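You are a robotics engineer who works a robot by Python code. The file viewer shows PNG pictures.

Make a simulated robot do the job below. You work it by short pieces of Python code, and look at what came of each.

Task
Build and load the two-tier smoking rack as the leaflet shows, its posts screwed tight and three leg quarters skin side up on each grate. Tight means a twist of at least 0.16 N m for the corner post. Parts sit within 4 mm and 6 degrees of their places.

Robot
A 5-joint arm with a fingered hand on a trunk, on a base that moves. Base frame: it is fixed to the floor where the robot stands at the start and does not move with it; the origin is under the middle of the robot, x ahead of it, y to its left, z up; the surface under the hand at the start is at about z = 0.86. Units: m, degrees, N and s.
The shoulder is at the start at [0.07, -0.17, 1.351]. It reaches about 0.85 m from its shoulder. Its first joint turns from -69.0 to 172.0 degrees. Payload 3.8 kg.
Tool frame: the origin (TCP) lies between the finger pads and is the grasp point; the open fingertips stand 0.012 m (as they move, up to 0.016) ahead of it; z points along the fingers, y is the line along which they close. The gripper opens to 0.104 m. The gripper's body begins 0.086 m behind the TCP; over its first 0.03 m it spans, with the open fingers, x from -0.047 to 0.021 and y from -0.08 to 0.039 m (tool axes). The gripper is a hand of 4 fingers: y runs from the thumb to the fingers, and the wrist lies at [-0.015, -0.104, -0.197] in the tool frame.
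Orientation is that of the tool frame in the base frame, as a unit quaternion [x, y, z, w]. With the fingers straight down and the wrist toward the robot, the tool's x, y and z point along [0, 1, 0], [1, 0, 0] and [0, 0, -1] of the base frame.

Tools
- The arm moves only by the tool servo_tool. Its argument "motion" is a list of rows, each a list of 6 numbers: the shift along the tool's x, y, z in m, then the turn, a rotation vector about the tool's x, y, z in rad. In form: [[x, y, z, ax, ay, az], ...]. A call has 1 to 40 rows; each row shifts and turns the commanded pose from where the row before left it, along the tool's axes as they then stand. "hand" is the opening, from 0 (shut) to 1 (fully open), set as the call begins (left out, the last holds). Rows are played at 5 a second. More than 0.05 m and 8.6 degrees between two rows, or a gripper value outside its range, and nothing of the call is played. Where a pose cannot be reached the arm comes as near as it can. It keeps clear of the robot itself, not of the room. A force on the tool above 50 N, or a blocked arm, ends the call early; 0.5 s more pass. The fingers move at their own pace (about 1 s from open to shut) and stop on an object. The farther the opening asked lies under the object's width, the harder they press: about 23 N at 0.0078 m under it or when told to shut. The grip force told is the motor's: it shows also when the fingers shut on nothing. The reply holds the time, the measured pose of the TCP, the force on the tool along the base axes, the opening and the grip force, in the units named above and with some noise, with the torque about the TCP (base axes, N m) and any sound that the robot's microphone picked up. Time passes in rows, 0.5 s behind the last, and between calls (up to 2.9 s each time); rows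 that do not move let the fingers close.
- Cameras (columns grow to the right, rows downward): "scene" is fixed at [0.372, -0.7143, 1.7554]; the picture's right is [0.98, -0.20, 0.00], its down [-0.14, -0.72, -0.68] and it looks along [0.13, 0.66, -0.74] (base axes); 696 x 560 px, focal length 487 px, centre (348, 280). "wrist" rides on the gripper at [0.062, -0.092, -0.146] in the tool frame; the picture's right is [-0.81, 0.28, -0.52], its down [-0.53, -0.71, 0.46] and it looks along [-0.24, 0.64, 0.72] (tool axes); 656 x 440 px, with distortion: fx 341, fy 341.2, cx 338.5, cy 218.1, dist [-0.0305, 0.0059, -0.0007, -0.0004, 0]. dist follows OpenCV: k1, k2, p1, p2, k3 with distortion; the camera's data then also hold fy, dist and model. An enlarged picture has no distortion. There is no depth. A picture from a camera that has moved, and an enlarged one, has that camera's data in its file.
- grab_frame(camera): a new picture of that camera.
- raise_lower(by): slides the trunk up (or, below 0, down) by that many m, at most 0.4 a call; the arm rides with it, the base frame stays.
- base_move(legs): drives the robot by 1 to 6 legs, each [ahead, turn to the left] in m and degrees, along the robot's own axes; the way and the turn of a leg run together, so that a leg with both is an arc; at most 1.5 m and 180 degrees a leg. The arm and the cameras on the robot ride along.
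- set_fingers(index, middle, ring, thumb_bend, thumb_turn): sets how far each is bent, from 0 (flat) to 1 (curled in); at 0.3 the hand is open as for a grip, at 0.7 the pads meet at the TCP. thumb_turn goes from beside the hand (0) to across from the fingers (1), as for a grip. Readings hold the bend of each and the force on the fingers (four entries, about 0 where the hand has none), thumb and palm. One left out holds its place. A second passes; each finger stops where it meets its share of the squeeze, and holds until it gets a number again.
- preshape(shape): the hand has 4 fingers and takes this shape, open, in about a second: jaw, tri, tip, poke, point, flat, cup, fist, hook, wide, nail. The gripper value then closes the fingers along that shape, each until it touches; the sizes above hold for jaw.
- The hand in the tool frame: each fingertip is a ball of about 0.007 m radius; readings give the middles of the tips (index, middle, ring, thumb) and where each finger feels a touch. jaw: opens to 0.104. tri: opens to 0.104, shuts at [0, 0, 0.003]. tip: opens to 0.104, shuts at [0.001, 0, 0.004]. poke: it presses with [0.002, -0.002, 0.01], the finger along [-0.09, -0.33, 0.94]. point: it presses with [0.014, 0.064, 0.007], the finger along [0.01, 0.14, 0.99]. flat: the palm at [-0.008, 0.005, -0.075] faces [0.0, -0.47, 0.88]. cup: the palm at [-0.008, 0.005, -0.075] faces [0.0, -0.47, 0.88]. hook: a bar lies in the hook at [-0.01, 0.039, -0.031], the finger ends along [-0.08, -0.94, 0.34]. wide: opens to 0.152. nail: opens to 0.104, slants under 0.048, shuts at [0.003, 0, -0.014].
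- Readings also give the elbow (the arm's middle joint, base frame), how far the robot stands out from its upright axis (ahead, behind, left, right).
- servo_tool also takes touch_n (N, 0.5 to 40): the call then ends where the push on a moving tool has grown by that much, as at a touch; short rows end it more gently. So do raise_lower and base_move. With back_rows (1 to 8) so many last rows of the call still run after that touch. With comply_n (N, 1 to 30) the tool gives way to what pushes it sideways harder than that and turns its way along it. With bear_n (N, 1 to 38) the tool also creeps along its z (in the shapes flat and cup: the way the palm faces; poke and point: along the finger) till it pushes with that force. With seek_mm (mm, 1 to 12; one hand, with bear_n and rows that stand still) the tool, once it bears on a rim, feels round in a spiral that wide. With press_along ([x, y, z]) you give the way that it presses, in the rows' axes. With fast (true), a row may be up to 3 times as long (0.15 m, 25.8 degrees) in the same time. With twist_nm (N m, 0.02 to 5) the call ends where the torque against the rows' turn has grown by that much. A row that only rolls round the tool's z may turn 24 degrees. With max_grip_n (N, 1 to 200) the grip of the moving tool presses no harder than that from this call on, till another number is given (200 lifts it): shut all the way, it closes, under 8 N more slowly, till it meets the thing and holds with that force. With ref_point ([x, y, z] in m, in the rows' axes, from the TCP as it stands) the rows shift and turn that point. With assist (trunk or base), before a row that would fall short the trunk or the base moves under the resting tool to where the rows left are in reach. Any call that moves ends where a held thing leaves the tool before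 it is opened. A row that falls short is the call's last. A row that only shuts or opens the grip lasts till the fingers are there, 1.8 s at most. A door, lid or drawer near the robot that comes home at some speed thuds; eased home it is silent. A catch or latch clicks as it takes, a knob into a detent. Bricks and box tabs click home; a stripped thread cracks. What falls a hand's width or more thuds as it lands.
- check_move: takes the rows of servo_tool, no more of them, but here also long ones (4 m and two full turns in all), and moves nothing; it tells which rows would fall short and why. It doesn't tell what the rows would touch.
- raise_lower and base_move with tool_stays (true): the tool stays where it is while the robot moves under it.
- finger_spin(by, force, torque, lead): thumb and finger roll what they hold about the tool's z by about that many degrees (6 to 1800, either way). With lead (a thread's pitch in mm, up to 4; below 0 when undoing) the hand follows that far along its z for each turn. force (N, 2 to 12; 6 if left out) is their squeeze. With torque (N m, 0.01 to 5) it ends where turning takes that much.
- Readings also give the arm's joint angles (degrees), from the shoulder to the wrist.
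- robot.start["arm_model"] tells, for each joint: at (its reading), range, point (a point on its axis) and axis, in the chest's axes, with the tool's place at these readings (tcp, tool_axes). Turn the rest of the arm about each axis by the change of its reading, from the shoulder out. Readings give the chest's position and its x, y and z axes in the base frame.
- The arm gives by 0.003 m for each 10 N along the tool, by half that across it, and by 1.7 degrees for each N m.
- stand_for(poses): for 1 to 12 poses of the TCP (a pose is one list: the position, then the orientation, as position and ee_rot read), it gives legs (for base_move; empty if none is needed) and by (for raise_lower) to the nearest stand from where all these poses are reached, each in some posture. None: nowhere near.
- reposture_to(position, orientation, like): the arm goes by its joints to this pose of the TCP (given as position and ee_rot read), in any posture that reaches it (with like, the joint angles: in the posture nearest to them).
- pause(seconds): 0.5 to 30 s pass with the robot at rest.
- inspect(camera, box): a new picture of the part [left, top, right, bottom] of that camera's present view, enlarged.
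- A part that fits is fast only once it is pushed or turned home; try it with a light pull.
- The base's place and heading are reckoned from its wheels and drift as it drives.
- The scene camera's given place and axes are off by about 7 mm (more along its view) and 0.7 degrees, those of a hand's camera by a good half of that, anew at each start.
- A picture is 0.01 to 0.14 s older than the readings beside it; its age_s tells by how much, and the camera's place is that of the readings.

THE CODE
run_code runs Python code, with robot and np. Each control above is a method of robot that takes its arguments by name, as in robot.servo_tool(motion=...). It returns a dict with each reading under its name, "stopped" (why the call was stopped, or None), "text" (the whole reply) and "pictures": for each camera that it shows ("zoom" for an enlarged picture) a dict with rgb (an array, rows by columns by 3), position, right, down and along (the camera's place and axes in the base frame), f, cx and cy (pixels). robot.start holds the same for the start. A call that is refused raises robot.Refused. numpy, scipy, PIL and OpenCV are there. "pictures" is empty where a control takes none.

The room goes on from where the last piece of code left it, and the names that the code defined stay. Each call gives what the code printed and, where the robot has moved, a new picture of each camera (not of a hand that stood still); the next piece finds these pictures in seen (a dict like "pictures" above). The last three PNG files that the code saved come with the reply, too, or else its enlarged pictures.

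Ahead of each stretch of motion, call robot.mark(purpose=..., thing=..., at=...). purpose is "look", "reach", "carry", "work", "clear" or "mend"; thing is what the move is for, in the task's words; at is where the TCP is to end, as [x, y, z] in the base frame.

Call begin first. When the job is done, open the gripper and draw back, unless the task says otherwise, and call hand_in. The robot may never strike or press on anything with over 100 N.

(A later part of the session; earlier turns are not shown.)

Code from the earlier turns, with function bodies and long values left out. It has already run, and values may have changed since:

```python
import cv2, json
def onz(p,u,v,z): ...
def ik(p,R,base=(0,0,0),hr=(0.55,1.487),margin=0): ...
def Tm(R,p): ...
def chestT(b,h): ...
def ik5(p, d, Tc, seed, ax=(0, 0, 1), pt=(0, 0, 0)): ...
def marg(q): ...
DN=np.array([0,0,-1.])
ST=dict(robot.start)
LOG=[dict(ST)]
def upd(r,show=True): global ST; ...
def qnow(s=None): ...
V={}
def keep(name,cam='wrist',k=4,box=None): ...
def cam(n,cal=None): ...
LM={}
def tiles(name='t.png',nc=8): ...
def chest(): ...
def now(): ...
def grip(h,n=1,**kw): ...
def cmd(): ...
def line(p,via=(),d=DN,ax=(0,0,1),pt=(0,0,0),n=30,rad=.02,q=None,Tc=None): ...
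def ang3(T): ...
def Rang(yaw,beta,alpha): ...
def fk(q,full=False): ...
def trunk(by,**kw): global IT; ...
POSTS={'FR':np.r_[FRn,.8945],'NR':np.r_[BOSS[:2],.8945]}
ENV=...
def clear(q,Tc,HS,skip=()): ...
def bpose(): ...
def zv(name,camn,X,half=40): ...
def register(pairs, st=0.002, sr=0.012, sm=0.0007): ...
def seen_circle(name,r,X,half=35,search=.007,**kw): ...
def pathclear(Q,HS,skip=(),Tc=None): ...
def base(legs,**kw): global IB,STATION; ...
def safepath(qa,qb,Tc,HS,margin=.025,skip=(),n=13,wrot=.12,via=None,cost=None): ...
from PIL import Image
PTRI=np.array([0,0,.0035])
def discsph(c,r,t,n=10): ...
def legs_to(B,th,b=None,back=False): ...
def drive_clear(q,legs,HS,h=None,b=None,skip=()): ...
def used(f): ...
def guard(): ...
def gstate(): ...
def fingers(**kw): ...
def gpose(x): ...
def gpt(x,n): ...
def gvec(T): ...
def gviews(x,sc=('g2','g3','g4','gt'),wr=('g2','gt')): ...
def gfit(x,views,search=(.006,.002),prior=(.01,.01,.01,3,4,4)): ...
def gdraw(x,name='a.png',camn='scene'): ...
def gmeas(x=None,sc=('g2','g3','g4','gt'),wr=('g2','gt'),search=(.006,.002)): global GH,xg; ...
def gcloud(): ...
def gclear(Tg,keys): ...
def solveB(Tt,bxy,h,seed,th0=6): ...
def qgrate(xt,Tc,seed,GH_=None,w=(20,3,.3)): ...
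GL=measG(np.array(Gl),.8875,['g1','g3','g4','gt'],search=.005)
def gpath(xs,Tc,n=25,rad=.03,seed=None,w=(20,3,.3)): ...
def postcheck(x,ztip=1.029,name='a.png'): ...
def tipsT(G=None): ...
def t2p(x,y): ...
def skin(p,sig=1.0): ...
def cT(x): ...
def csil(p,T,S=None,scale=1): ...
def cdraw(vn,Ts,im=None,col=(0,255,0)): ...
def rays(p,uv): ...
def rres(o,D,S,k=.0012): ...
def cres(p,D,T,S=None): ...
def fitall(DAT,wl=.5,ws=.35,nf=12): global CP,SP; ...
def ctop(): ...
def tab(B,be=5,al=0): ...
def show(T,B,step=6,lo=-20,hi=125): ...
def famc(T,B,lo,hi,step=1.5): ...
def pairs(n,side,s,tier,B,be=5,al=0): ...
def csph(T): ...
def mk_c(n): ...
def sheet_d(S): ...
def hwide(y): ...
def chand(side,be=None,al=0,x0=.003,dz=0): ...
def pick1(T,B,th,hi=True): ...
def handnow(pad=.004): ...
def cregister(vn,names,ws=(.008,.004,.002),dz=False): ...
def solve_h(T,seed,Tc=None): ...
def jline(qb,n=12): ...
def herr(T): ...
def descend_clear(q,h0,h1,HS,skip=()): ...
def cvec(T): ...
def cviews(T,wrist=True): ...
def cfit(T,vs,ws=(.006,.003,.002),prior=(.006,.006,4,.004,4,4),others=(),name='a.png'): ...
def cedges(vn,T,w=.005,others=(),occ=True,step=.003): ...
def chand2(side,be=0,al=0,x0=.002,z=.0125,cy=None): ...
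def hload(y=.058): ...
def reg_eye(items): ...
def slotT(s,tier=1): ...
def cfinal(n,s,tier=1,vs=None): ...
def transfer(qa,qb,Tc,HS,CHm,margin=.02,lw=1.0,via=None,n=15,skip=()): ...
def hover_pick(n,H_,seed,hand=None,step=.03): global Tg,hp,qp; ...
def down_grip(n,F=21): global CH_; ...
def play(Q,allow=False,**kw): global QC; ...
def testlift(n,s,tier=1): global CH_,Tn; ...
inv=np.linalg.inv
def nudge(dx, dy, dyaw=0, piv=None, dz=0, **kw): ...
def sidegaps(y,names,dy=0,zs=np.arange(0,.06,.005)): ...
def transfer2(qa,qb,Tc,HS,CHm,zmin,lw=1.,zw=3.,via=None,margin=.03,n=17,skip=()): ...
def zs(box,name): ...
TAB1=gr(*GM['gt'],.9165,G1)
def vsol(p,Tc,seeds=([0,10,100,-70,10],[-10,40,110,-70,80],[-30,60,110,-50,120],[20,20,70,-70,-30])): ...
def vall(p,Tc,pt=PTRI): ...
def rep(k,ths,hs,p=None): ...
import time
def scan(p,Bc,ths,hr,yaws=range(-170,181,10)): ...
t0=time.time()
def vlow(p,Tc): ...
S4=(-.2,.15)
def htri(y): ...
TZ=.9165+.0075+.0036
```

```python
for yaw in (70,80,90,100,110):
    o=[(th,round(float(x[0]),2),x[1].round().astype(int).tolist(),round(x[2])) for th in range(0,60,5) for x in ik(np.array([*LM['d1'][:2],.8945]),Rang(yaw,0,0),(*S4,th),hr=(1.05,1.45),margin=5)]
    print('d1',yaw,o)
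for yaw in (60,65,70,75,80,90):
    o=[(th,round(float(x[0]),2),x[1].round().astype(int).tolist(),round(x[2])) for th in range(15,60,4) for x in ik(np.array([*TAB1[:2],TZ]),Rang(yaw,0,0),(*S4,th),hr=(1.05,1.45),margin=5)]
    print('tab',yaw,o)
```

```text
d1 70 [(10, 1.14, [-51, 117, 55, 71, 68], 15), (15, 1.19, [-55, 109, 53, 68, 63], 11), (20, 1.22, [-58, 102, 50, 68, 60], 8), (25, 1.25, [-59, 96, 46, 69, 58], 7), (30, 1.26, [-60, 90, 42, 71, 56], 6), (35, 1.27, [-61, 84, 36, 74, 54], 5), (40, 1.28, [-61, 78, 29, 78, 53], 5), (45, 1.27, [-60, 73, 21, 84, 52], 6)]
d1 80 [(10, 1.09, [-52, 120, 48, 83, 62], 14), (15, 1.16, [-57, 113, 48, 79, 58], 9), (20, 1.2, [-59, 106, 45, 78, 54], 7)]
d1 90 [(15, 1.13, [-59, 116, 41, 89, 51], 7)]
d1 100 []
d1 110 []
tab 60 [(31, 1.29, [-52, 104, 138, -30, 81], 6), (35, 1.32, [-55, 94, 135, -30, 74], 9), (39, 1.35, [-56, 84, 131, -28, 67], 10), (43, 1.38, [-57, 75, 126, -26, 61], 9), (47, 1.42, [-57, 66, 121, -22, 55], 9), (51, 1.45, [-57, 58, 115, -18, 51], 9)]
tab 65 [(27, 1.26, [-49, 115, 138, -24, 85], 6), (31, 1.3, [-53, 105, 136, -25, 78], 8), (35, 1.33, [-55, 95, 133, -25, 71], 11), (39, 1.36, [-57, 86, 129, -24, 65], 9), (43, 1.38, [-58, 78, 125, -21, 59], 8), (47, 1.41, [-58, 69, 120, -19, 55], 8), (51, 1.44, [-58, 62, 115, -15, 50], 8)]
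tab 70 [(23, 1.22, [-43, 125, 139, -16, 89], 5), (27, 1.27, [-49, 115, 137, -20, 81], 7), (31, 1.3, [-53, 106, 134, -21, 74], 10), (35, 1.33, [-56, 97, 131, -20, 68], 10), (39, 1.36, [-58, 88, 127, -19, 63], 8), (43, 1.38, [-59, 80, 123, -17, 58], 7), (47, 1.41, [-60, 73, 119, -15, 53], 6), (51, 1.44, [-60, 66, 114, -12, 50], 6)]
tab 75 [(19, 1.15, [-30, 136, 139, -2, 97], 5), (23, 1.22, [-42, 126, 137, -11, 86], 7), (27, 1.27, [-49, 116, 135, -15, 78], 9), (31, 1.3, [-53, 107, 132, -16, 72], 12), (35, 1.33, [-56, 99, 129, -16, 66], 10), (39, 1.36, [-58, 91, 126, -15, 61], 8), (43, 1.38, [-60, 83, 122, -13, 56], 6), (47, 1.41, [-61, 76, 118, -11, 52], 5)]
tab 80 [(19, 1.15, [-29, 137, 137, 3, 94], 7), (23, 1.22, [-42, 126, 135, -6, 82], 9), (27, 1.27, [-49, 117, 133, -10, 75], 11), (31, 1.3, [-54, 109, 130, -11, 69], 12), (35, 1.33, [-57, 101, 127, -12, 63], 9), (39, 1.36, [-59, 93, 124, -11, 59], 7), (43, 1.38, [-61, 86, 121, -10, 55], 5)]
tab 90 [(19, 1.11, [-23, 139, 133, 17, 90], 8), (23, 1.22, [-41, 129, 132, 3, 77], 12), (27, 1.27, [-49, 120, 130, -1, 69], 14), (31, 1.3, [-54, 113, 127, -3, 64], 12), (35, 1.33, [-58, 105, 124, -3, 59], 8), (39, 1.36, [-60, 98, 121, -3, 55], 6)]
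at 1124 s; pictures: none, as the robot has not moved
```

```python
last=None
for l in LOG:
    if 'fingertips' in l and 600<l.get('clock',0)<830:
        s=np.round(np.array(l['fingertips'])*1e3).astype(int).tolist()
        if last is None or np.abs(np.array(s)-last).max()>5: print(round(l['clock']),l.get('width'),s,l.get('finger bends',l.get('bend'))); last=np.array(s)
print(ST.keys())
```

```text
600 0.0439 [[0, 29, 5], [-10, -5, -48], [-26, -8, -56], [0, -29, 3]] [0.53, 0.93, 0.95, 0.52, 1.0]
604 0.0195 [[0, 16, 4], [-10, -3, -57], [-25, -6, -64], [-1, -20, 3]] [0.62, 0.99, 1.0, 0.62, 1.0]
620 0.0446 [[0, 29, 4], [-9, -3, -48], [-25, -7, -56], [0, -31, 3]] [0.53, 0.93, 0.95, 0.51, 1.0]
633 0.0176 [[0, 16, 5], [-8, -2, -52], [-25, -6, -60], [1, -14, 2]] [0.64, 0.96, 0.98, 0.64, 1.0]
657 0.014 [[4, 14, 4], [-8, -3, -52], [-25, -6, -60], [-5, -13, 2]] [0.65, 0.95, 0.98, 0.66, 1.0]
681 0.0147 [[2, 14, 5], [-9, -2, -51], [-25, -6, -59], [1, -15, 2]] [0.63, 0.95, 0.97, 0.63, 1.0]
748 0.0464 [[0, 31, 4], [-9, -3, -47], [-25, -7, -54], [0, -32, 2]] [0.51, 0.93, 0.95, 0.53, 1.0]
752 0.0232 [[0, 20, 4], [-9, -4, -47], [-25, -7, -56], [1, -18, 2]] [0.59, 0.93, 0.95, 0.61, 1.0]
758 0.0209 [[2, 17, 4], [-7, -3, -59], [-25, -3, -66], [3, -19, 3]] [0.62, 1.0, 1.0, 0.61, 0.99]
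762 0.0405 [[-1, 28, 4], [-8, -4, -48], [-26, -7, -56], [-1, -28, 3]] [0.54, 0.93, 0.95, 0.54, 1.0]
765 0.0215 [[0, 19, 4], [-8, -2, -54], [-25, -6, -62], [0, -18, 3]] [0.6, 0.97, 1.0, 0.62, 1.0]
771 0.0456 [[0, 30, 4], [-9, -4, -49], [-24, -7, -56], [0, -31, 3]] [0.51, 0.93, 0.96, 0.52, 1.0]
778 0.0219 [[0, 19, 4], [-8, -4, -54], [-24, -6, -62], [0, -18, 3]] [0.6, 0.98, 0.99, 0.62, 1.0]
783 0.0191 [[1, 18, 4], [-9, -3, -60], [-25, -4, -66], [0, -18, 3]] [0.61, 1.0, 1.0, 0.62, 1.0]
786 0.0391 [[0, 27, 4], [-8, -4, -48], [-25, -7, -56], [0, -28, 3]] [0.54, 0.93, 0.95, 0.55, 1.0]
790 0.0193 [[1, 16, 4], [-8, -3, -55], [-24, -6, -63], [0, -19, 2]] [0.61, 0.99, 1.0, 0.62, 1.0]
798 0.0398 [[0, 27, 4], [-8, -4, -49], [-25, -7, -57], [0, -28, 3]] [0.54, 0.93, 0.95, 0.54, 1.0]
802 0.0186 [[1, 17, 4], [-9, -4, -55], [-24, -6, -63], [0, -19, 3]] [0.62, 0.98, 1.0, 0.6, 1.0]
808 0.0398 [[0, 26, 4], [-8, -3, -49], [-25, -7, -56], [0, -28, 2]] [0.54, 0.94, 0.96, 0.53, 1.0]
812 0.0222 [[3, 18, 4], [-8, -4, -57], [-25, -5, -64], [0, -17, 4]] [0.61, 1.0, 1.0, 0.62, 1.0]
822 0.0406 [[0, 27, 3], [-9, -5, -48], [-25, -7, -56], [0, -28, 3]] [0.54, 0.93, 0.95, 0.54, 1.0]
825 0.0205 [[1, 16, 4], [-9, -3, -56], [-25, -5, -64], [2, -20, 3]] [0.63, 0.99, 1.0, 0.6, 1.0]
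dict_keys(['stopped', 'text', 'clock', 'position', 'ee_rot', 'force', 'wrist_torque', 'width', 'grasp_force', 'shape', 'bend', 'finger forces', 'fingertips', 'joint angles', 'elbow', 'trunk travel left (down, up)', 'robot x, y, heading', 'stands out', 'chest position', 'chest axes', 'pictures', 'arm_model', "joints allow a turn about the tool's z of", 'mean force', 'touch', 'stopped in row 9', 'fingers rolled', 'strokes', 'stopped in row 7', 'stopped in row 12', 'stopped in row 8', 'stopped in row 15', 'stopped in row 18', 'stopped in row 13', 'stopped in row 4', 'stopped in row 5', 'out of reach, approached as far as the arm can'])
at 1124 s; pictures: none, as the robot has not moved
```

```python
last=None
for l in LOG:
    if l.get('shape')=='tri':
        s=np.round(np.array(l['fingertips'])*1e3).astype(int).tolist()
        if last is None or np.abs(np.array(s)-last).max()>3: print(round(l['clock']),l.get('width'),s,l.get('bend'),l.get('finger forces')); last=np.array(s)
def htri(y):
    S=hwide(y).copy(); S[7:13,0]=.009; S[13:19,0]=-.009
    S[19:25]=[(-.026,-.006,-.054,.009),(-.027,.008,-.044,.009),(-.028,.02,-.04,.011),(-.03,.04,-.05,.011),(-.03,.035,-.06,.011),(-.03,.03,-.07,.011)]
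    return S
for dn in('d1','d2'):
    s=dn+': '
    for yaw in range(-120,121,10):
        T=Tm(Rang(yaw,0,0),[*LM[dn][:2],.8945]); H=htri(.035); S=np.c_[H[:,:3]@T[:3,:3].T+T[:3,3],H[:,3]]
        s+=f'{yaw}:{min(ENV[n](S).min() for n in("sl1","sl2","sl3","sl4"))*1e3:.0f} '
    print(s)
```

```text
566 0.0962 [[8, 55, 4], [-9, 51, 5], [-24, -7, -55], [0, -59, 2]] [0.32, 0.36, 0.95, 0.32, 1.0] [0.0, 0.1, 0.0, 0.1, 0.0, 0.0]
578 0.0334 [[9, 25, 4], [-9, 24, 4], [-24, -7, -55], [0, -24, 3]] [0.55, 0.57, 0.95, 0.59, 1.0] [0.0, 0.1, 0.0, 0.0, 0.1, 0.0]
580 0.0277 [[9, 20, 5], [-9, 20, 4], [-24, -7, -55], [0, -20, 3]] [0.61, 0.6, 0.95, 0.59, 1.0] [0.0, 0.0, 0.1, 0.1, 0.0, 0.0]
582 0.0079 [[10, 10, 2], [-9, 9, 2], [-25, -7, -58], [0, -11, 2]] [0.7, 0.69, 0.97, 0.67, 1.0] [5.2, 5.7, 0.1, 0.1, 10.8, 0.1]
584 0.0 [[10, 4, 4], [-9, 3, 2], [-26, -6, -55], [1, -9, 2]] [0.7, 0.71, 0.95, 0.69, 1.0] [0.3, 0.0, 0.1, 0.1, 0.2, 0.0]
587 0.0 [[10, 6, 5], [-9, -2, 2], [-25, -4, -65], [2, -1, 2]] [0.69, 0.73, 1.0, 0.7, 1.0] [0.8, 0.0, 0.1, 0.0, 0.8, 0.0]
593 0.019 [[9, 17, 4], [-9, 17, 5], [-26, -8, -56], [0, -17, 2]] [0.62, 0.62, 0.95, 0.63, 1.0] [0.0, 0.0, 0.1, 0.0, 0.0, 0.1]
840 0.0951 [[7, 56, 4], [-9, 53, 5], [-25, -7, -56], [2, -59, 2]] [0.31, 0.35, 0.95, 0.34, 0.97] [0.0, 0.1, 0.1, 0.1, 0.1, 0.1]
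842 0.0728 [[9, 42, 4], [-9, 42, 4], [-25, -7, -55], [0, -43, 4]] [0.43, 0.43, 0.95, 0.41, 0.99] [0.1, 0.0, 0.0, 0.0, 0.0, 0.0]
845 0.0475 [[9, 30, 4], [-9, 29, 3], [-25, -6, -65], [-1, -34, 3]] [0.52, 0.53, 1.0, 0.51, 1.0] [4.0, 3.5, 0.1, 0.0, 7.6, 0.0]
852 0.0706 [[9, 41, 4], [-10, 43, 3], [-25, -8, -56], [1, -42, 3]] [0.44, 0.44, 0.96, 0.42, 0.99] [0.0, 0.0, 0.0, 0.0, 0.0, 0.0]
867 0.0465 [[10, 29, 4], [-8, 29, 3], [-25, -6, -61], [0, -35, 4]] [0.53, 0.53, 0.99, 0.5, 1.0] [4.5, 4.4, 0.1, 0.0, 8.5, 0.0]
868 0.0465 [[10, 29, 4], [-8, 29, 3], [-24, -5, -66], [0, -35, 4]] [0.53, 0.53, 1.0, 0.5, 1.0] [4.4, 4.3, 0.1, 0.0, 8.5, 0.1]
877 0.0691 [[9, 40, 4], [-8, 40, 4], [-25, -7, -56], [0, -42, 3]] [0.44, 0.44, 0.95, 0.43, 0.99] [0.0, 0.0, 0.0, 0.0, 0.0, 0.0]
880 0.0964 [[10, 55, 4], [-9, 55, 4], [-25, -7, -56], [0, -56, 3]] [0.32, 0.33, 0.95, 0.33, 0.97] [0.1, 0.0, 0.1, 0.0, 0.0, 0.0]
d1: -120:11 -110:14 -100:19 -90:25 -80:31 -70:31 -60:28 -50:23 -40:15 -30:6 -20:-3 -10:-7 0:-4 10:-7 20:-2 30:-3 40:-4 50:1 60:1 70:6 80:5 90:5 100:9 110:15 120:17 
d2: -120:10 -110:15 -100:20 -90:26 -80:32 -70:34 -60:26 -50:17 -40:8 -30:2 -20:2 -10:2 0:2 10:1 20:-6 30:-6 40:-7 50:-5 60:-1 70:-4 80:-2 90:5 100:9 110:12 120:16
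at 1124 s; pictures: none, as the robot has not moved
```

```python
t0=time.time()
def best_ik(p,y,b,hr):
    o=ik(np.array(p),Rang(y,0,0),b,hr=hr,margin=4); return max(o,key=lambda x:x[2]) if o else None
for bx in(-.22,-.19,-.16):
  for by in(.28,.33,.38,.43):
    rs=[]
    for y in(-55,-65,-75,-85,-95):
        A={th:best_ik([*LM['d1'][:2],.8945],y+9,(bx,by,th),(1.1,1.487)) for th in range(-15,61,5)}
        Bq={th:best_ik([*TAB1[:2],TZ],y,(bx,by,th),(1.1,1.45)) for th in range(-15,61,5)}
        A={k:v for k,v in A.items() if v}; Bq={k:v for k,v in Bq.items() if v}
        for ta,a in A.items():
            for tb,b in Bq.items(): rs.append((min(a[2],b[2],22)-abs(ta-tb)*.15,y,ta,round(float(a[0]),2),round(a[2]),tb,round(float(b[0]),2),round(b[2])))
    print(bx,by,max(rs) if rs else None)
print(time.time()-t0)
```

```text
-0.22 0.28 (np.float64(4.443015221923488), -65, -5, 1.39, 24, 40, 1.43, 11)
-0.22 0.33 (np.float64(10.554637750743602), -65, -10, 1.31, 17, 35, 1.45, 19)
-0.22 0.38 (np.float64(5.968903474010844), -85, 5, 1.25, 17, 25, 1.44, 9)
-0.22 0.43 None
-0.19 0.28 (np.float64(7.674614310266392), -65, -5, 1.44, 17, 45, 1.45, 15)
-0.19 0.33 (np.float64(8.724983742329329), -65, -15, 1.33, 27, 35, 1.43, 16)
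-0.19 0.38 (np.float64(7.043720470581476), -75, -10, 1.11, 36, 25, 1.42, 12)
-0.19 0.43 (np.float64(13.532380169661451), -85, 5, 1.11, 23, 20, 1.45, 16)
-0.16 0.28 (np.float64(8.015075085375756), -65, -10, 1.44, 32, 50, 1.45, 17)
-0.16 0.33 (np.float64(5.279674707572269), -65, -15, 1.39, 13, 35, 1.41, 13)
-0.16 0.38 (np.float64(5.693351743302401), -75, -10, 1.33, 16, 25, 1.41, 11)
-0.16 0.43 (np.float64(12.108401594853646), -85, -5, 1.14, 32, 20, 1.45, 16)
3.4229817390441895
at 1124 s; pictures: none, as the robot has not moved
```

```python
t0=time.time()
for Bc in((-.21,.31),(-.21,.35),(-.18,.31),(-.18,.35)):
    print(Bc)
    for y in(-58,-65,-72):
        A={th:best_ik([*LM['d1'][:2],.8945],y+9,(*Bc,th),(1.15,1.487)) for th in range(-24,20,3)}
        Bq={th:best_ik([*TAB1[:2],TZ],y,(*Bc,th),(1.2,1.46)) for th in range(15,61,3)}
        print('  ',y,'d1',' '.join(f'{k}:h{v[0]:.2f}m{v[2]:.0f}' for k,v in A.items() if v),'| tab',' '.join(f'{k}:h{v[0]:.2f}m{v[2]:.0f}' for k,v in Bq.items() if v))
    for k,p,h in(('sl1',[*LM['sl1'][:2],.945],1.38),('sl2',[*LM['sl2'][:2],.945],1.32),('NL',[*POSTS['NL'][:2],1.095],1.485),('FL',[*POSTS['FL'][:2],1.095],1.485)):
        s=''
        for th in range(0,46,5):
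            q=vlow(p,chestT((*Bc,th),h))
            if q is not None and marg(q)>3: s+=f'{th}:{marg(q):.0f} '
        print('  ',k,s)
print(time.time()-t0)
```

```text
(-0.21, 0.31)
   -58 d1 -21:h1.25m37 -18:h1.32m18 | tab 30:h1.36m6 33:h1.39m12 36:h1.42m17 39:h1.44m21 42:h1.46m25
   -65 d1 -15:h1.23m46 -12:h1.32m33 -9:h1.36m19 | tab 33:h1.39m8 36:h1.42m13 39:h1.45m18
   -72 d1 -9:h1.27m47 -6:h1.33m36 -3:h1.37m25 | tab 33:h1.40m4 36:h1.44m11
   sl1 0:42 5:43 10:41 15:35 20:23 25:11 
   sl2 0:18 5:24 10:24 15:20 20:12 
   NL 10:7 15:13 20:10 25:8 30:5 35:3 
   FL 0:4 5:9 10:14 15:20 20:26 25:30 30:28 35:25 40:20 45:13 
(-0.21, 0.35)
   -58 d1 -21:h1.22m14 | tab 21:h1.34m5 24:h1.37m11 27:h1.40m17 30:h1.42m21 33:h1.44m25 36:h1.46m28
   -65 d1 -15:h1.24m28 -12:h1.29m13 | tab 24:h1.36m5 27:h1.40m12 30:h1.42m17 33:h1.45m22
   -72 d1 -9:h1.26m32 -6:h1.31m19 | tab 27:h1.40m7 30:h1.43m13 33:h1.46m19
   sl1 0:22 5:26 10:25 15:20 20:10 
   sl2 
   NL 5:8 10:13 15:10 20:8 25:5 30:3 
   FL 0:8 5:13 10:19 15:24 20:30 25:28 30:25 35:21 40:15 45:5 
(-0.18, 0.31)
   -58 d1 -24:h1.30m36 -21:h1.36m16 | tab 33:h1.37m8 36:h1.39m13 39:h1.41m17 42:h1.43m20 45:h1.44m18 48:h1.46m16
   -65 d1 -18:h1.28m45 -15:h1.35m36 -12:h1.39m22 | tab 33:h1.38m4 36:h1.40m10 39:h1.43m14 42:h1.45m19
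   -72 d1 -12:h1.29m48 -9:h1.36m41 -6:h1.40m30 -3:h1.42m18 | tab 36:h1.42m7 39:h1.44m13
   sl1 0:47 5:42 10:36 15:32 20:21 25:8 
   sl2 0:38 5:38 10:34 15:27 20:18 25:7 
   NL 10:5 15:9 20:6 25:4 
   FL 5:8 10:13 15:19 20:25 25:28 30:26 35:23 40:19 45:12 
(-0.18, 0.35)
   -58 d1  | tab 24:h1.36m10 27:h1.38m14 30:h1.40m17 33:h1.42m20 36:h1.44m21 39:h1.45m19
   -65 d1 -18:h1.30m25 | tab 27:h1.38m10 30:h1.41m15 33:h1.43m19 36:h1.45m23
   -72 d1 -15:h1.21m43 -12:h1.31m33 -9:h1.35m20 | tab 27:h1.39m5 30:h1.42m11 33:h1.44m16
   sl1 0:39 5:39 10:35 15:25 20:13 
   sl2 5:14 10:14 15:8 
   NL 5:6 10:8 15:6 20:3 
   FL 0:7 5:12 10:18 15:24 20:28 25:26 30:24 35:20 40:14 45:4 
9.283691167831421
at 1124 s; pictures: none, as the robot has not moved
```

```python
guard()
S5=(-.215,.315)
legs=legs_to(S5,-12.5,back=True); print(legs)
dc=drive_clear(qnow(),legs,hwide(.064)); print(dc); assert dc[0][0]>.03
robot.mark(purpose='reach',thing='dial thermometer',at=[float(LM['d1'][0]),float(LM['d1'][1]),.8945])
r=base(legs)
r=upd(robot.preshape(shape='tri'))
```

```text
[[0, 79.14997542664784], [-0.20635958874980614, 0], [0, -101.95461192122107]]
((0.0785, 'pFR'), array([ -0.215,   0.315, -12.5  ]))
t 1133.3 stop None p [0.1034, -0.3993, 1.1017] yaw -108.9 zax [-0.031 -0.041 -0.999] F [0.1, -0.9, -0.4] Tq [0.0, 0.0, 0.01] w 0.1119 g 0.1 q [29.2, 45.1, 0.0, 66.7, 0.0, -92.5, 73.0] chest [-0.2112, 0.3197, 1.4521]
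   base [ -0.2285   0.316  -13.5366] []
t 1134.2 stop None p [0.1036, -0.3992, 1.1017] yaw -108.8 zax [-0.031 -0.041 -0.999] F [0.7, 0.0, 0.5] Tq [0.03, 0.03, 0.0] w 0.0988 g 0.0 q [29.1, 45.1, 0.0, 66.7, 0.0, -92.5, 73.0] chest [-0.2115, 0.3197, 1.4521]
at 1134 s; pictures: scene, wrist
```

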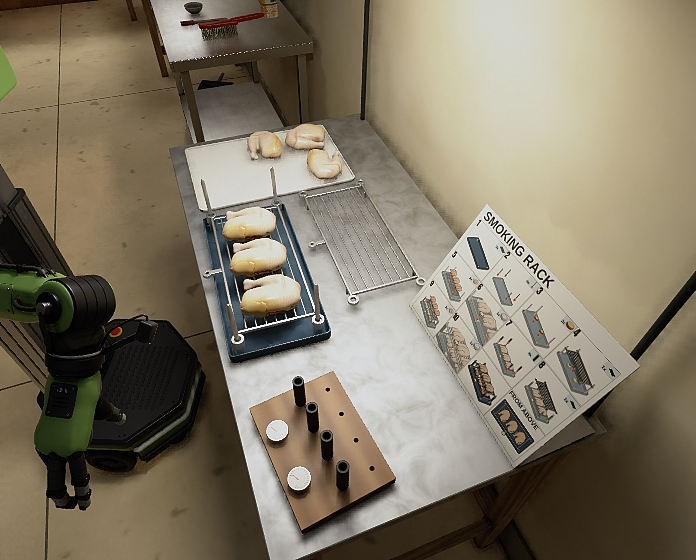

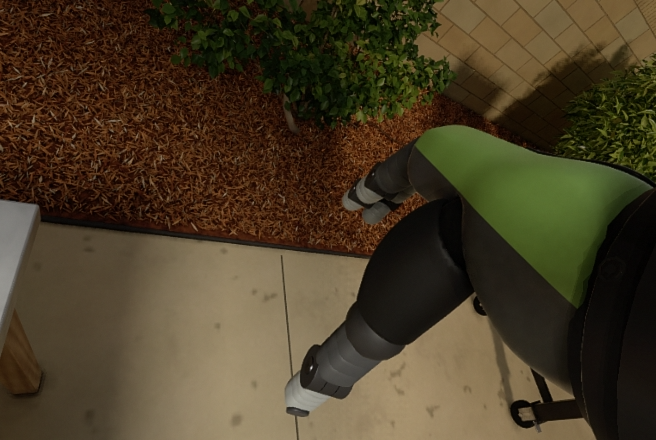

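```python
guard()
for n,s in(('c5','R'),('c1','M'),('c4','L')): cfinal(n,s)
b=bpose(); print(b)
for y in(-45,-50,-55,-60,-65):
    o=best_ik([*LM['d1'][:2],.8945],y,b,(1.1,1.487))
    print(y,None if o is None else (round(o[0],3),o[1].round(),round(o[2])), ' | ',' '.join(f'{th}:h{v[0]:.2f}m{v[2]:.0f}' for th in range(24,48,3) for v in [best_ik([*TAB1[:2],TZ],y-9,(b[0],b[1],th),(1.2,1.47))] if v))
```

```text
chicken [ 0.3521 -0.0018  6.8378  0.9155  0.0061  1.2981] moved [-0.   0.3  0.   0.   0.4  0.3] n [127] med 0.55
   error mm [ 1.  -0.5] deg 0.0
   chicken [ 0.3345  0.1231  6.932   0.9164 -0.5803  2.1477] moved [ 0.   0.5 -0.1  0.   0.1  0.1] n [108] med 0.58
   error mm [-1.9  1.5] deg 0.1
   chicken [ 0.321   0.2433  5.9843  0.9173 -0.8714  1.782 ] moved [ 0.1  0.1  0.1  0.  -0.5  0.1] n [90] med 0.38
   error mm [-0.7 -1.1] deg -0.8
(np.float64(-0.22881185483882058), np.float64(0.31596234818569496), np.float64(-13.494890908013456))
-45 None  |  27:h1.35m8 30:h1.38m14 33:h1.41m19 36:h1.43m23 39:h1.45m27 42:h1.47m27
-50 None  |  30:h1.38m10 33:h1.41m15 36:h1.44m20 39:h1.46m25
-55 (np.float64(1.215), array([ 55.,  26.,  43., -67.,  24.]), 41)  |  30:h1.38m6 33:h1.41m12 36:h1.44m18 39:h1.47m23
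-60 None  |  33:h1.42m10 36:h1.45m16
-65 None  |  33:h1.42m8 36:h1.46m14
at 1134 s; pictures: c.png
```

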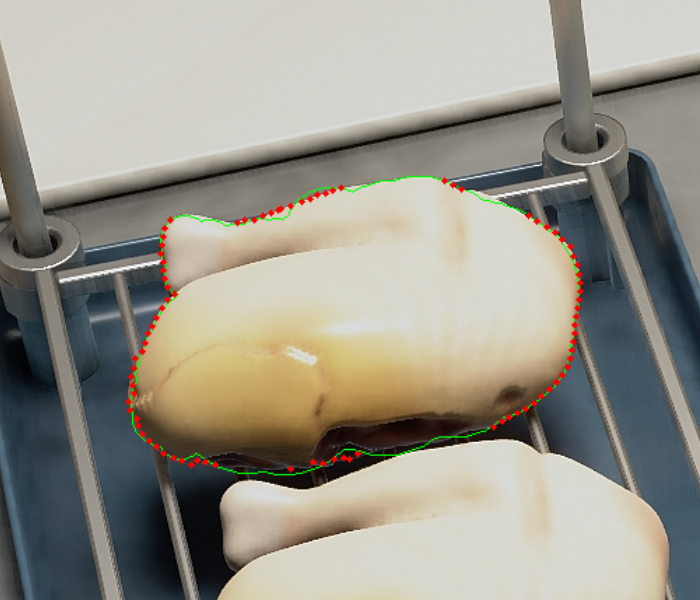

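```python
guard()
HT=htri(.034)
def dialT(c,yaw,z): return Tm(Rang(yaw,0,0),np.r_[c[:2],z]-Rang(yaw,0,0)@[.0003,0.0003,0])
Tg=dialT(LM['d1'],-54.5,.8945); o=best_ik(Tg[:3,3],-54.5,bpose(),(1.1,1.487)); hp,qp=solve_h(Tg,o[1]); print(hp,qp)
QC=qnow().copy()
Q=jline(qp,20); print(pathclear(Q,HT),descend_clear(qp,chest()[2,3],hp,HT,('board','table')),descend_clear(qp,chest()[2,3],hp+.05,HT))
assert pathclear(Q,HT)[0]>.03 and descend_clear(qp,chest()[2,3],hp+.05,HT)[0]>.02
r=play(Q,step=.03,ang=6,hold=0,free=False,hand=.52)
r=trunk(-(now()[2,3]-Tg[2,3]-.075))
print(ST['fingertips'],herr(Tg))
```

```text
1.2398012765247832 [ 54.5172  25.368   39.9488 -62.7044  24.3773]
(0.1374, 'sl2') (0.0185, 'sheet') (0.0282, 'sl2')
t 1137.0 stop None p [0.3467, -0.3057, 1.109] yaw -54.8 zax [ 0.003 -0.001 -1.   ] F [0.9, -0.2, -0.2] Tq [0.0, 0.01, 0.02] w 0.0543 g 0.1 q [54.5, 25.4, 0.0, 40.3, 0.0, -62.8, 24.4] chest [-0.2117, 0.3196, 1.4521]
   rows 11 now [ 0.3343 -0.306   1.109 ] err [-0.2 -0.7  2.   4.1 -1.3  0.3] []
t 1139.3 stop None p [0.3471, -0.3051, 0.9694] yaw -55.0 zax [ 0.004  0.001 -1.   ] F [-0.3, 0.2, -0.6] Tq [0.02, 0.0, 0.01] w 0.0543 g 0.0 q [54.6, 25.4, 0.0, 40.1, 0.0, -62.8, 24.4] chest [-0.2123, 0.3218, 1.3132]
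   trunk []
[[0.0083, 0.0339, 0.0039], [-0.0089, 0.0338, 0.0037], [-0.0254, -0.0069, -0.0549], [0.0003, -0.0348, 0.0025]] (array([ 0.2,  0.2, 75.3]), array([-0. ,  0.1,  0.1]))
at 1139 s; pictures: scene, wrist
```

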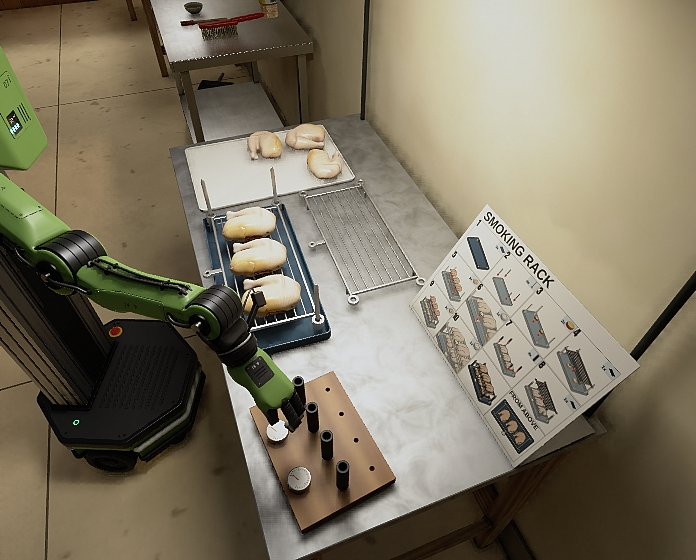

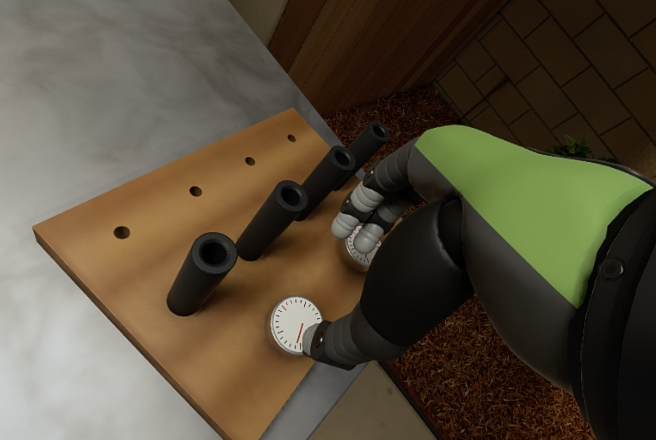

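```python
def reg_lm(names,search=.012):
    prs=[]
    for n in names:
        X=LM[n]; c=seen_circle(n,.0202 if n[0]=='d' else .01075,X,rtol=.03,search=search); prs.append((X,c)); print('  ',n,((c-X)*1e3).round(1))
    tiles(); return prs
prs=reg_lm(['d1','sl1','sl2'])
```

```text
d1 [-11.2  -3.6   0. ]
   sl1 [-10.8  -4.3   0. ]
   sl2 [-11.1  -3.9   0. ]
at 1139 s; pictures: t.png
```

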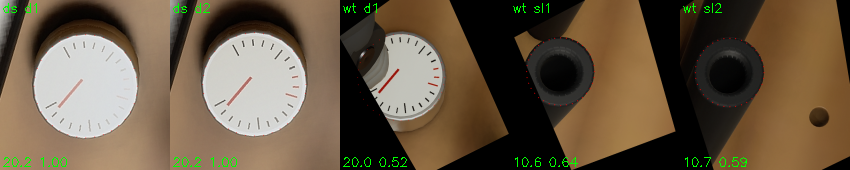

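```python
guard()
register(prs,st=.008,sr=.01)
prs=reg_lm(['d1','sl1','sl2'],.004); register(prs,st=.002,sr=.003)
def goto_xy(c,pt=PTRI,dz=0.,d=DN,ax=(0,0,1),comp=True,**kw):
    # straight arm move that brings tool point pt over c (and dz lower or higher), tool upright
    Tm_=now(); pm=Tm_[:3,:3]@pt+Tm_[:3,3]; Tc_=cmd(); pc=Tc_[:3,:3]@pt+Tc_[:3,3]
    p=np.r_[c[:2],pm[2]+dz]+((pc-pm) if comp else 0)
    return play(line(p,pt=pt,n=8,d=d,ax=ax),step=kw.pop('step',.015),ang=4,hold=1,free=False,**kw)
def tip(pt=PTRI): T=now(); return T[:3,:3]@pt+T[:3,3]
PD=np.array([.0003,.0003,.0036])
r=goto_xy(LM['d1'],PD,dz=-.02)
print((tip(PD)-LM['d1'])*1e3,ang3(now()))
prs=reg_lm(['d1','sl1','sl2'],.004)
```

```text
registered [7.   0.02 0.38] res [array([-0.1,  0.1]), array([-0.1, -0.2]), array([0.1, 0.2])] base [ -0.2222   0.3166 -13.1219]
   d1 [0.2 0.1 0. ]
   sl1 [-0.3 -0.3  0. ]
   sl2 [0.1 0.2 0. ]
   registered [ 0.07  0.05 -0.  ] res [array([0.2, 0.1]), array([-0.3, -0.3]), array([0.1, 0.2])] base [ -0.2221   0.3167 -13.1266]
t 1140.2 stop None p [0.3353, -0.3088, 0.9487] yaw -56.4 zax [ 0.001 -0.002 -1.   ] F [0.1, 0.5, 0.2] Tq [-0.03, 0.01, 0.01] w 0.0543 g 0.1 q [52.1, 25.8, 0.0, 40.4, 0.0, -61.2, 26.3] chest [-0.2122, 0.3215, 1.3132]
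   rows 4 now [ 0.3343 -0.3046  0.9492] err [-1.3 -0.1  1.2  2.4 -0.5  3.7] []
[ 0.6139  1.0542 49.4947] (np.float64(-55.508481122630016), np.float64(0.1388670250596771), np.float64(0.02663481848639847))
   d1 [0.6 1.2 0. ]
   sl1 [-0.6  0.7  0. ]
   sl2 [-0.4  1.6  0. ]
at 1140 s; pictures: scene, wrist, t.png
```

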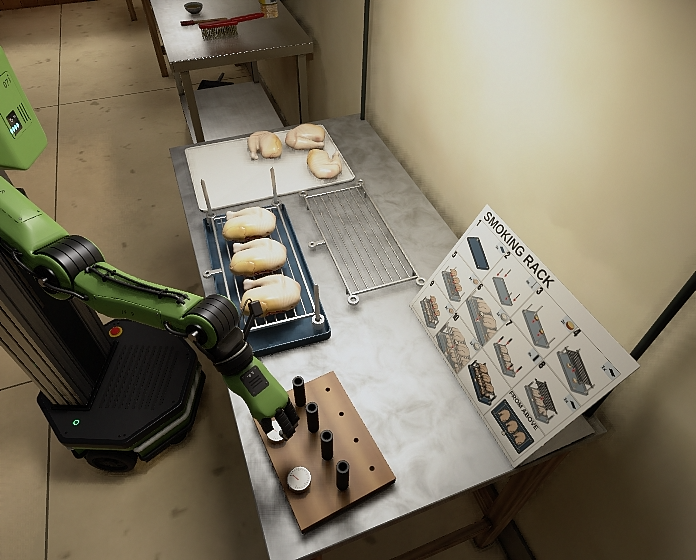

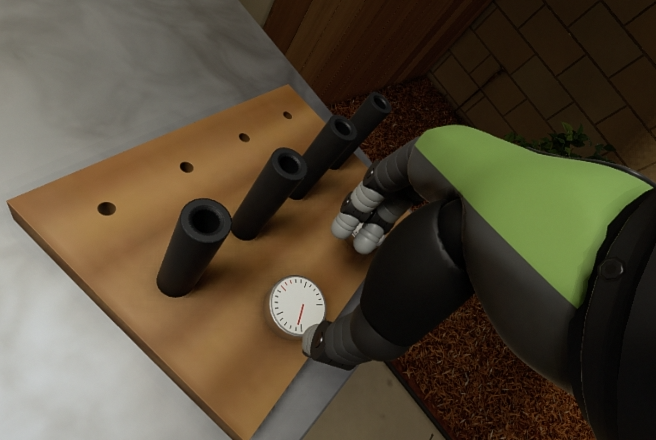

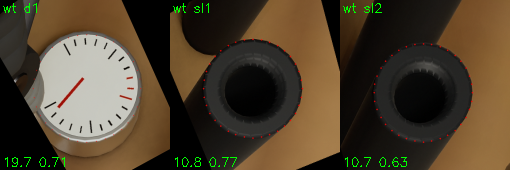

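```python
guard()
r=trunk(-(tip(PD)[2]-.906))
r=trunk(-(tip(PD)[2]-.8905),touch_n=2); QC=qnow().copy() if r['stopped'] else QC
print(tip(PD),(tip(PD)-LM['d1'])*1e3)
r=grip(.2,n=2,max_grip_n=8); gstate()
```

```text
t 1141.3 stop None p [0.3366, -0.3082, 0.9114] yaw -56.4 zax [ 0.002 -0.001 -1.   ] F [-0.3, -0.2, 0.0] Tq [-0.01, -0.01, -0.01] w 0.0543 g 0.1 q [52.2, 25.9, 0.0, 40.6, 0.0, -61.4, 26.3] chest [-0.2113, 0.3215, 1.2721]
   trunk []
t 1143.1 stop None p [0.3364, -0.3081, 0.8936] yaw -56.4 zax [ 0.002 -0.001 -1.   ] F [1.2, -1.1, 1.4] Tq [0.0, 0.04, 0.01] w 0.0535 g 0.1 q [52.0, 25.9, 0.0, 40.7, 0.0, -61.4, 26.4] chest [-0.2116, 0.321, 1.2581]
   trunk ['touch: [-, -, -, [0.0038, -0.0395, 0.0126]]']
[ 0.3342 -0.3052  0.8914] [ 0.066   0.4578 -4.6709]
t 1144.2 stop None p [0.3361, -0.3083, 0.8944] yaw -56.4 zax [ 0.002 -0.001 -1.   ] F [0.2, -0.4, 2.9] Tq [-0.04, -0.07, -0.03] w 0.0351 g 7.8 q [52.1, 25.8, 0.0, 40.5, 0.0, -61.2, 26.3] chest [-0.2116, 0.3213, 1.2581]
    [6.1, 3.8, 0.0, 0.1, 7.1, 0.1] [[0.0088, 0.0238, 0.0047], [-0.0094, 0.024, 0.0045], [-0.0251, -0.007, -0.0579], [-0.0004, -0.0262, 0.0026]] ['mean force: [0.24, -0.38, 2.44]', 'touch: [[0.009, 0.0221, 0.008], [-0.0071, 0.0198, 0.0039], -, [-0.0001, -0.0208, 0.0032]]']
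   ff [6.1, 3.8, 0.0, 0.1, 7.1, 0.1] bend [0.56, 0.57, 0.97, 0.55, 1.0] cont [[0.2, -1.7, 3.3], [2.3, -4.2, -0.6], None, [0.3, 5.4, 0.6]] F [0.24, -0.38, 2.44] Tq [-0.04, -0.07, -0.03] ang [-55.5   0.2   0.1]
at 1144 s; pictures: scene, wrist
```

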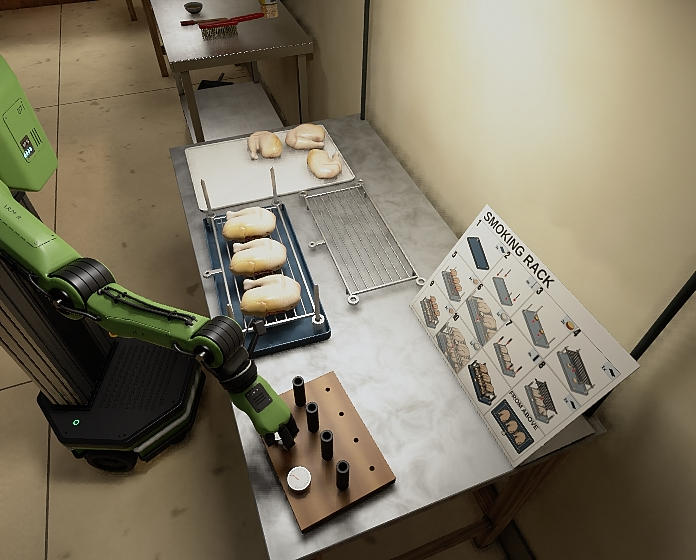

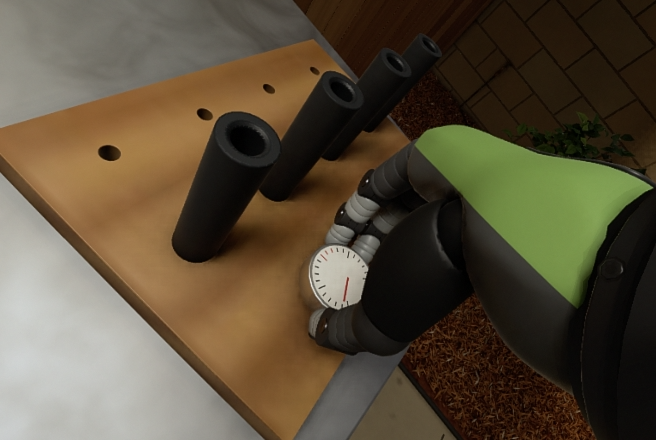

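```python
guard()
DH=inv(now())@np.r_[LM['d1'],1]; print(DH)
robot.mark(purpose='carry',thing='dial thermometer',at=[float(TAB1[0]),float(TAB1[1]),.928])
r=trunk(.032,touch_n=8); gstate()
X=(now()@DH)[:3]
zv('ds','scene',X,25); zv('dw','wrist',X,60)
Image.fromarray(np.clip(np.hstack([cv2.resize(V['ds']['rgb'],(696,560)),cv2.resize(V['dw']['rgb'],(835,560))]),0,255).astype(np.uint8)).save('a.png')
```

```text
[-0.0014  0.0007 -0.0013  1.    ]
t 1146.7 stop None p [0.3351, -0.3097, 0.9249] yaw -56.4 zax [ 0.002 -0.006 -1.   ] F [0.2, -0.7, 0.3] Tq [0.0, -0.01, -0.01] w 0.0338 g 8.1 q [52.1, 25.9, 0.0, 40.9, 0.0, -61.7, 26.3] chest [-0.2125, 0.3222, 1.2867]
   trunk ['touch: [[0.0074, 0.0179, 0.004], [-0.0068, 0.0197, 0.0038], -, [-0.0006, -0.0211, 0.0029]]']
   ff [4.4, 3.6, 0.0, 0.0, 8.0, 0.0] bend [0.57, 0.57, 1.0, 0.56, 1.0] cont [[-1.4, -5.9, -0.7], [2.6, -4.3, -0.7], None, [-0.4, 5.6, 0.4]] F [0.24, -0.38, 2.44] Tq [0.0, -0.01, -0.01] ang [-55.6   0.2  -0. ]
at 1147 s; pictures: scene, wrist, a.png
```

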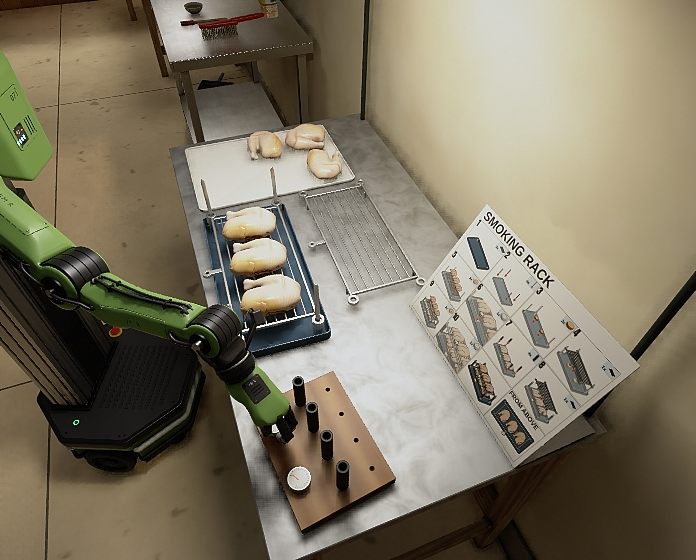

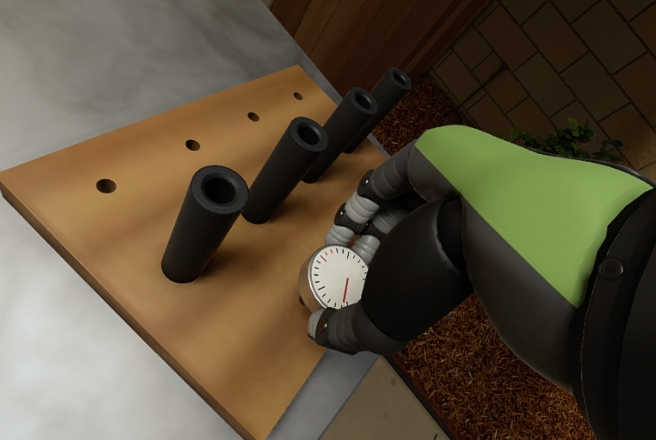

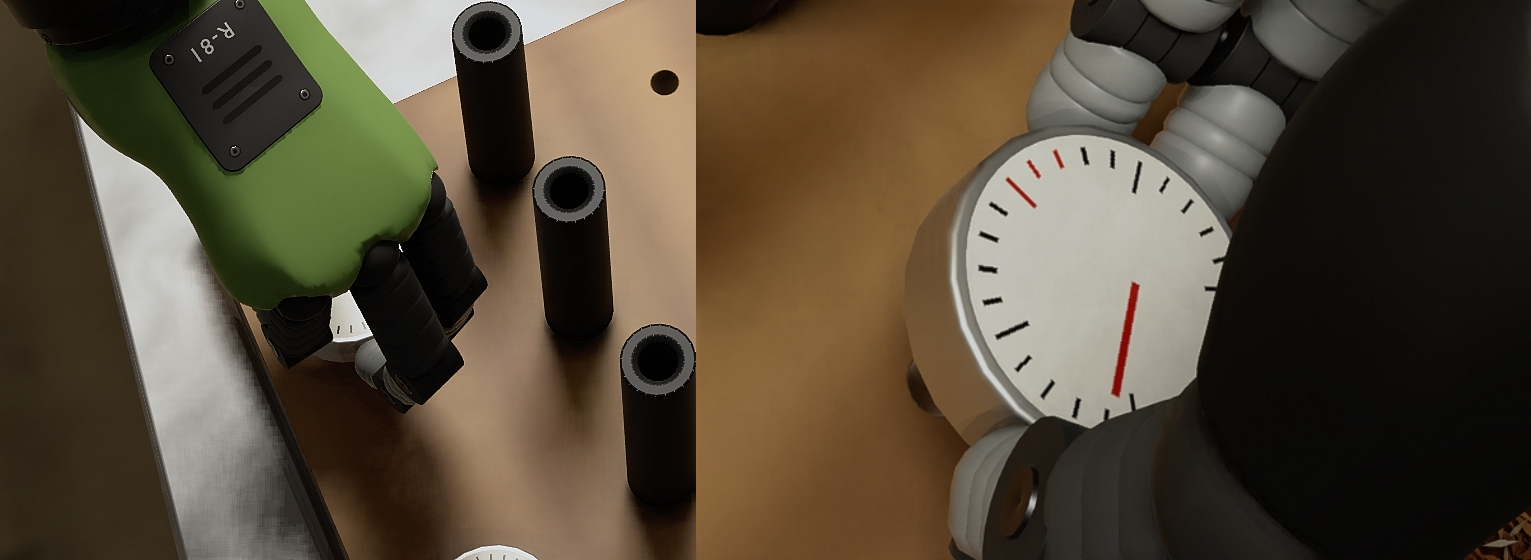

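```python
guard()
HD=np.vstack([htri(.026),discsph([0,0,.005],.0205,.0075),[[0,0,.02,.004],[0,0,.033,.004]]])
legs=[[0,float((36.5-bpose()[2])/1.019)]]
dc=drive_clear(qnow(),legs,HD,h=1.48); print(dc); assert dc[0][0]>.03
r=trunk(1.48-chest()[2,3]); gstate()
r=base(legs); gstate()
X=(now()@DH)[:3]; zv('ds','scene',X+[0,0,-.01],20); Image.fromarray(np.clip(V['ds']['rgb'],0,255).astype(np.uint8)).save('a.png')
```

```text
((0.0746, 'pFR'), array([-0.222,  0.317, 36.5  ]))
t 1149.5 stop None p [0.3359, -0.3079, 1.1179] yaw -56.3 zax [ 0.  0. -1.] F [-0.5, 0.2, -0.1] Tq [0.02, -0.04, 0.03] w 0.0338 g 7.7 q [52.0, 25.8, 0.0, 40.6, 0.0, -61.3, 26.4] chest [-0.2111, 0.3221, 1.4815]
   trunk ['touch: [[0.0067, 0.0189, 0.0046], [-0.0074, 0.0194, 0.0045], -, [-0.0002, -0.0203, 0.0025]]']
   ff [4.4, 3.7, 0.0, 0.0, 7.9, 0.1] bend [0.57, 0.57, 1.0, 0.56, 1.0] cont [[-2.1, -4.9, -0.1], [2.0, -4.6, 0.0], None, [0.0, 6.4, 0.0]] F [0.24, -0.38, 2.44] Tq [0.02, -0.04, 0.03] ang [-55.6   0.2   0.1]
t 1152.5 stop None p [0.6234, 0.3144, 1.1196] yaw -7.9 zax [ 0.002  0.001 -1.   ] F [0.1, 0.4, -0.5] Tq [0.0, 0.0, 0.03] w 0.0349 g 8.3 q [52.2, 25.9, 0.0, 40.4, 0.0, -61.3, 26.3] chest [-0.2111, 0.3207, 1.4815]
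   base [-0.2214  0.317  36.3113] ['touch: [[0.0061, 0.0186, 0.004], [-0.0068, 0.019, 0.0039], -, [0.0, -0.0208, 0.0037]]']
   ff [5.6, 3.5, 0.1, 0.0, 8.1, 0.1] bend [0.57, 0.57, 1.0, 0.55, 1.0] cont [[-2.0, -4.0, -0.1], [2.6, -5.0, -0.6], None, [-1.3, 6.2, 0.2]] F [0.24, -0.38, 2.44] Tq [0.0, 0.0, 0.03] ang [-6.2  0.2 -0. ]
at 1153 s; pictures: scene, wrist, a.png
```

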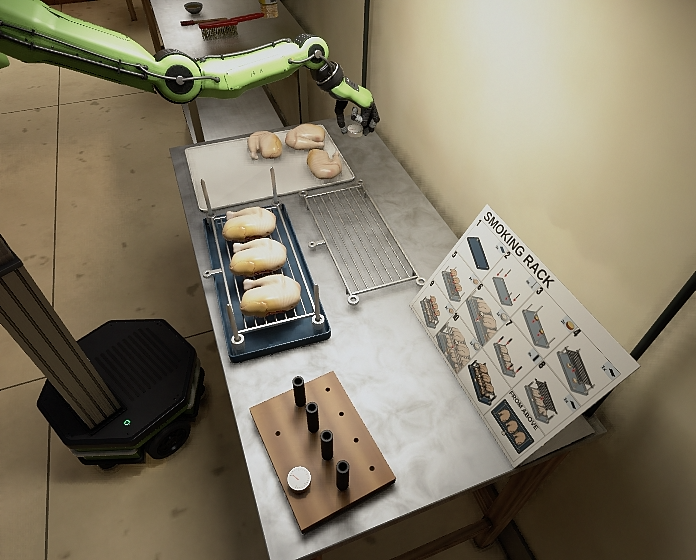

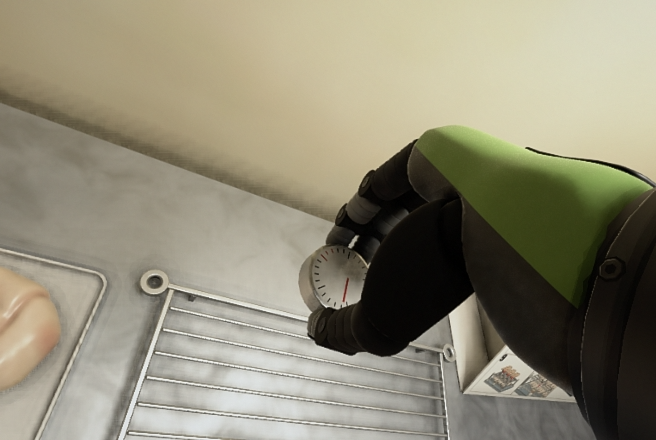

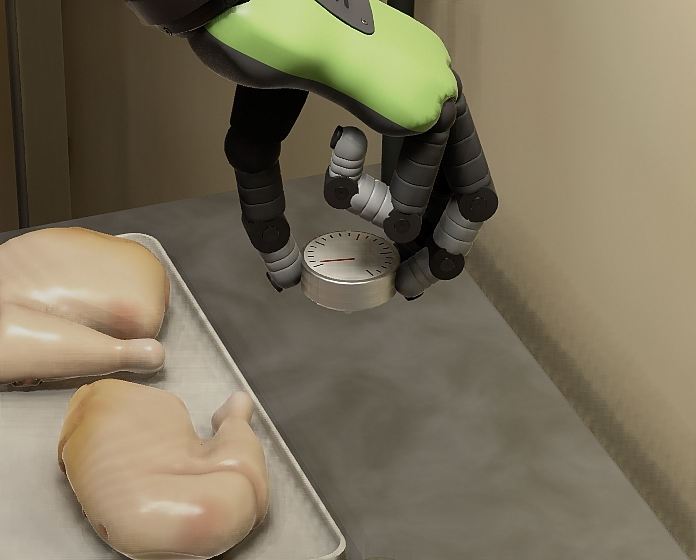

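```python
guard()
prs=reg_eye([('g2',GL,.8875)]); register(prs,st=.003,sr=.01)
def dial_in_hand():
    X=(now()@DH)[:3]; c=seen_circle('dial',.0198,X,half=45,search=.004,rtol=.03); d=inv(now())@np.r_[c,1]; print('   dial in hand',(d[:3]*1e3).round(1)); return d
d_=dial_in_hand(); tiles()
ZT=.9165+.013
Tc=chest()
for z in(ZT+.035,ZT+.025,ZT):
    q,e=ik5(np.r_[TAB1[:2],z],DN,Tc,np.array([-10,40,120,-100,100.]),(0,0,1),DH[:3]); print(z,q.round(),e,marg(q),ang3(Tc@fk(q)))
```

```text
g2 [ 0.9 -0.6  0. ]
   registered [-0.76 -0.03  0.04] res [array([0., 0.])] base [-0.2221  0.317  36.35  ]
   dial in hand [-0.2  0.8 -1.3]
0.9645 [-29.  37. 114. -99. 118.] 2.9423217049979846e-16 16.177276424328838 (np.float64(-67.5399357278269), np.float64(5.873320484435409e-16), np.float64(-1.4281026444289783e-14))
0.9545 [ -26.   35.  111. -101.  121.] 2.2067482750102768e-16 14.45899099148204 (np.float64(-72.99626469224113), np.float64(2.343370069569907e-14), np.float64(-4.243731260892026e-15))
0.9295 [ -22.   32.  103. -102.  126.] 2.300365866244278e-16 13.110661278099556 (np.float64(-83.0311795923624), np.float64(-1.568340446335479e-14), np.float64(3.773815119527014e-15))
at 1153 s; pictures: t.png
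```

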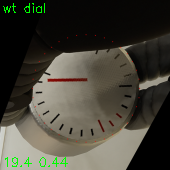

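```python
guard()
DH=np.r_[(DH[:3]+d_[:3])/2,1]
Tp=Tm(Rang(-64.8,0,0),np.r_[TAB1[:2],ZT]-Rang(-64.8,0,0)@DH[:3]); hp,qp=solve_h(Tp,[-29,37,114,-99,118]); print(hp,qp,marg(qp))
Tc=chest()
Q=safepath(QC,qp,Tc,HD,margin=.035,cost=lambda T,s:np.r_[.3*T[:2,2],2*max(0,min(1.06,.972+(1-s)*.6)-T[2,3])])
for q in Q[::6]: T=Tc@fk(q); print(q.round(0),T[:3,3].round(3),np.round(ang3(T)),clear(q,Tc,HD))
print(descend_clear(qp,Tc[2,3],hp,HD,('rack1','tray')))
```

```text
1.4421556262924708 [-30.0634  38.2281 115.1612 -97.7368 117.1312] 17.26320035717663
   path clearance (0.0011, 'table') margin 4
[ 52.  26.  40. -61.  26.] [0.611 0.335 1.116] [-6. -0. -0.] (0.1496, 'table')
[ 40.  28.  61. -73.  37.] [0.571 0.309 1.11 ] [-14.  -0.  -0.] (0.143, 'table')
[ 29.  30.  76. -82.  47.] [0.523 0.287 1.096] [-20.  -0.  -0.] (0.1154, 'pFL')
[ 19.  32.  88. -88.  57.] [0.476 0.265 1.081] [-26.  -0.   0.] (0.0853, 'pFL')
[ 11.  34.  98. -95.  68.] [0.429 0.241 1.074] [-34.  -0.   0.] (0.0836, 'pFL')
[   2.   37.  109. -104.   79.] [0.375 0.216 1.078] [-42.   1.  -0.] (0.0851, 'c4')
[  -7.   39.  118. -111.   91.] [0.319 0.191 1.074] [-50.   2.  -0.] (0.0701, 'c4')
[ -17.   39.  121. -109.  103.] [0.271 0.16  1.04 ] [-57.   2.   0.] (0.0593, 'c4')
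[ -28.   38.  116. -100.  115.] [0.223 0.116 0.978] [-64.   0.   0.] (0.012, 'table')
(-0.0329, 'table')
at 1153 s; pictures: none, as the robot has not moved
```

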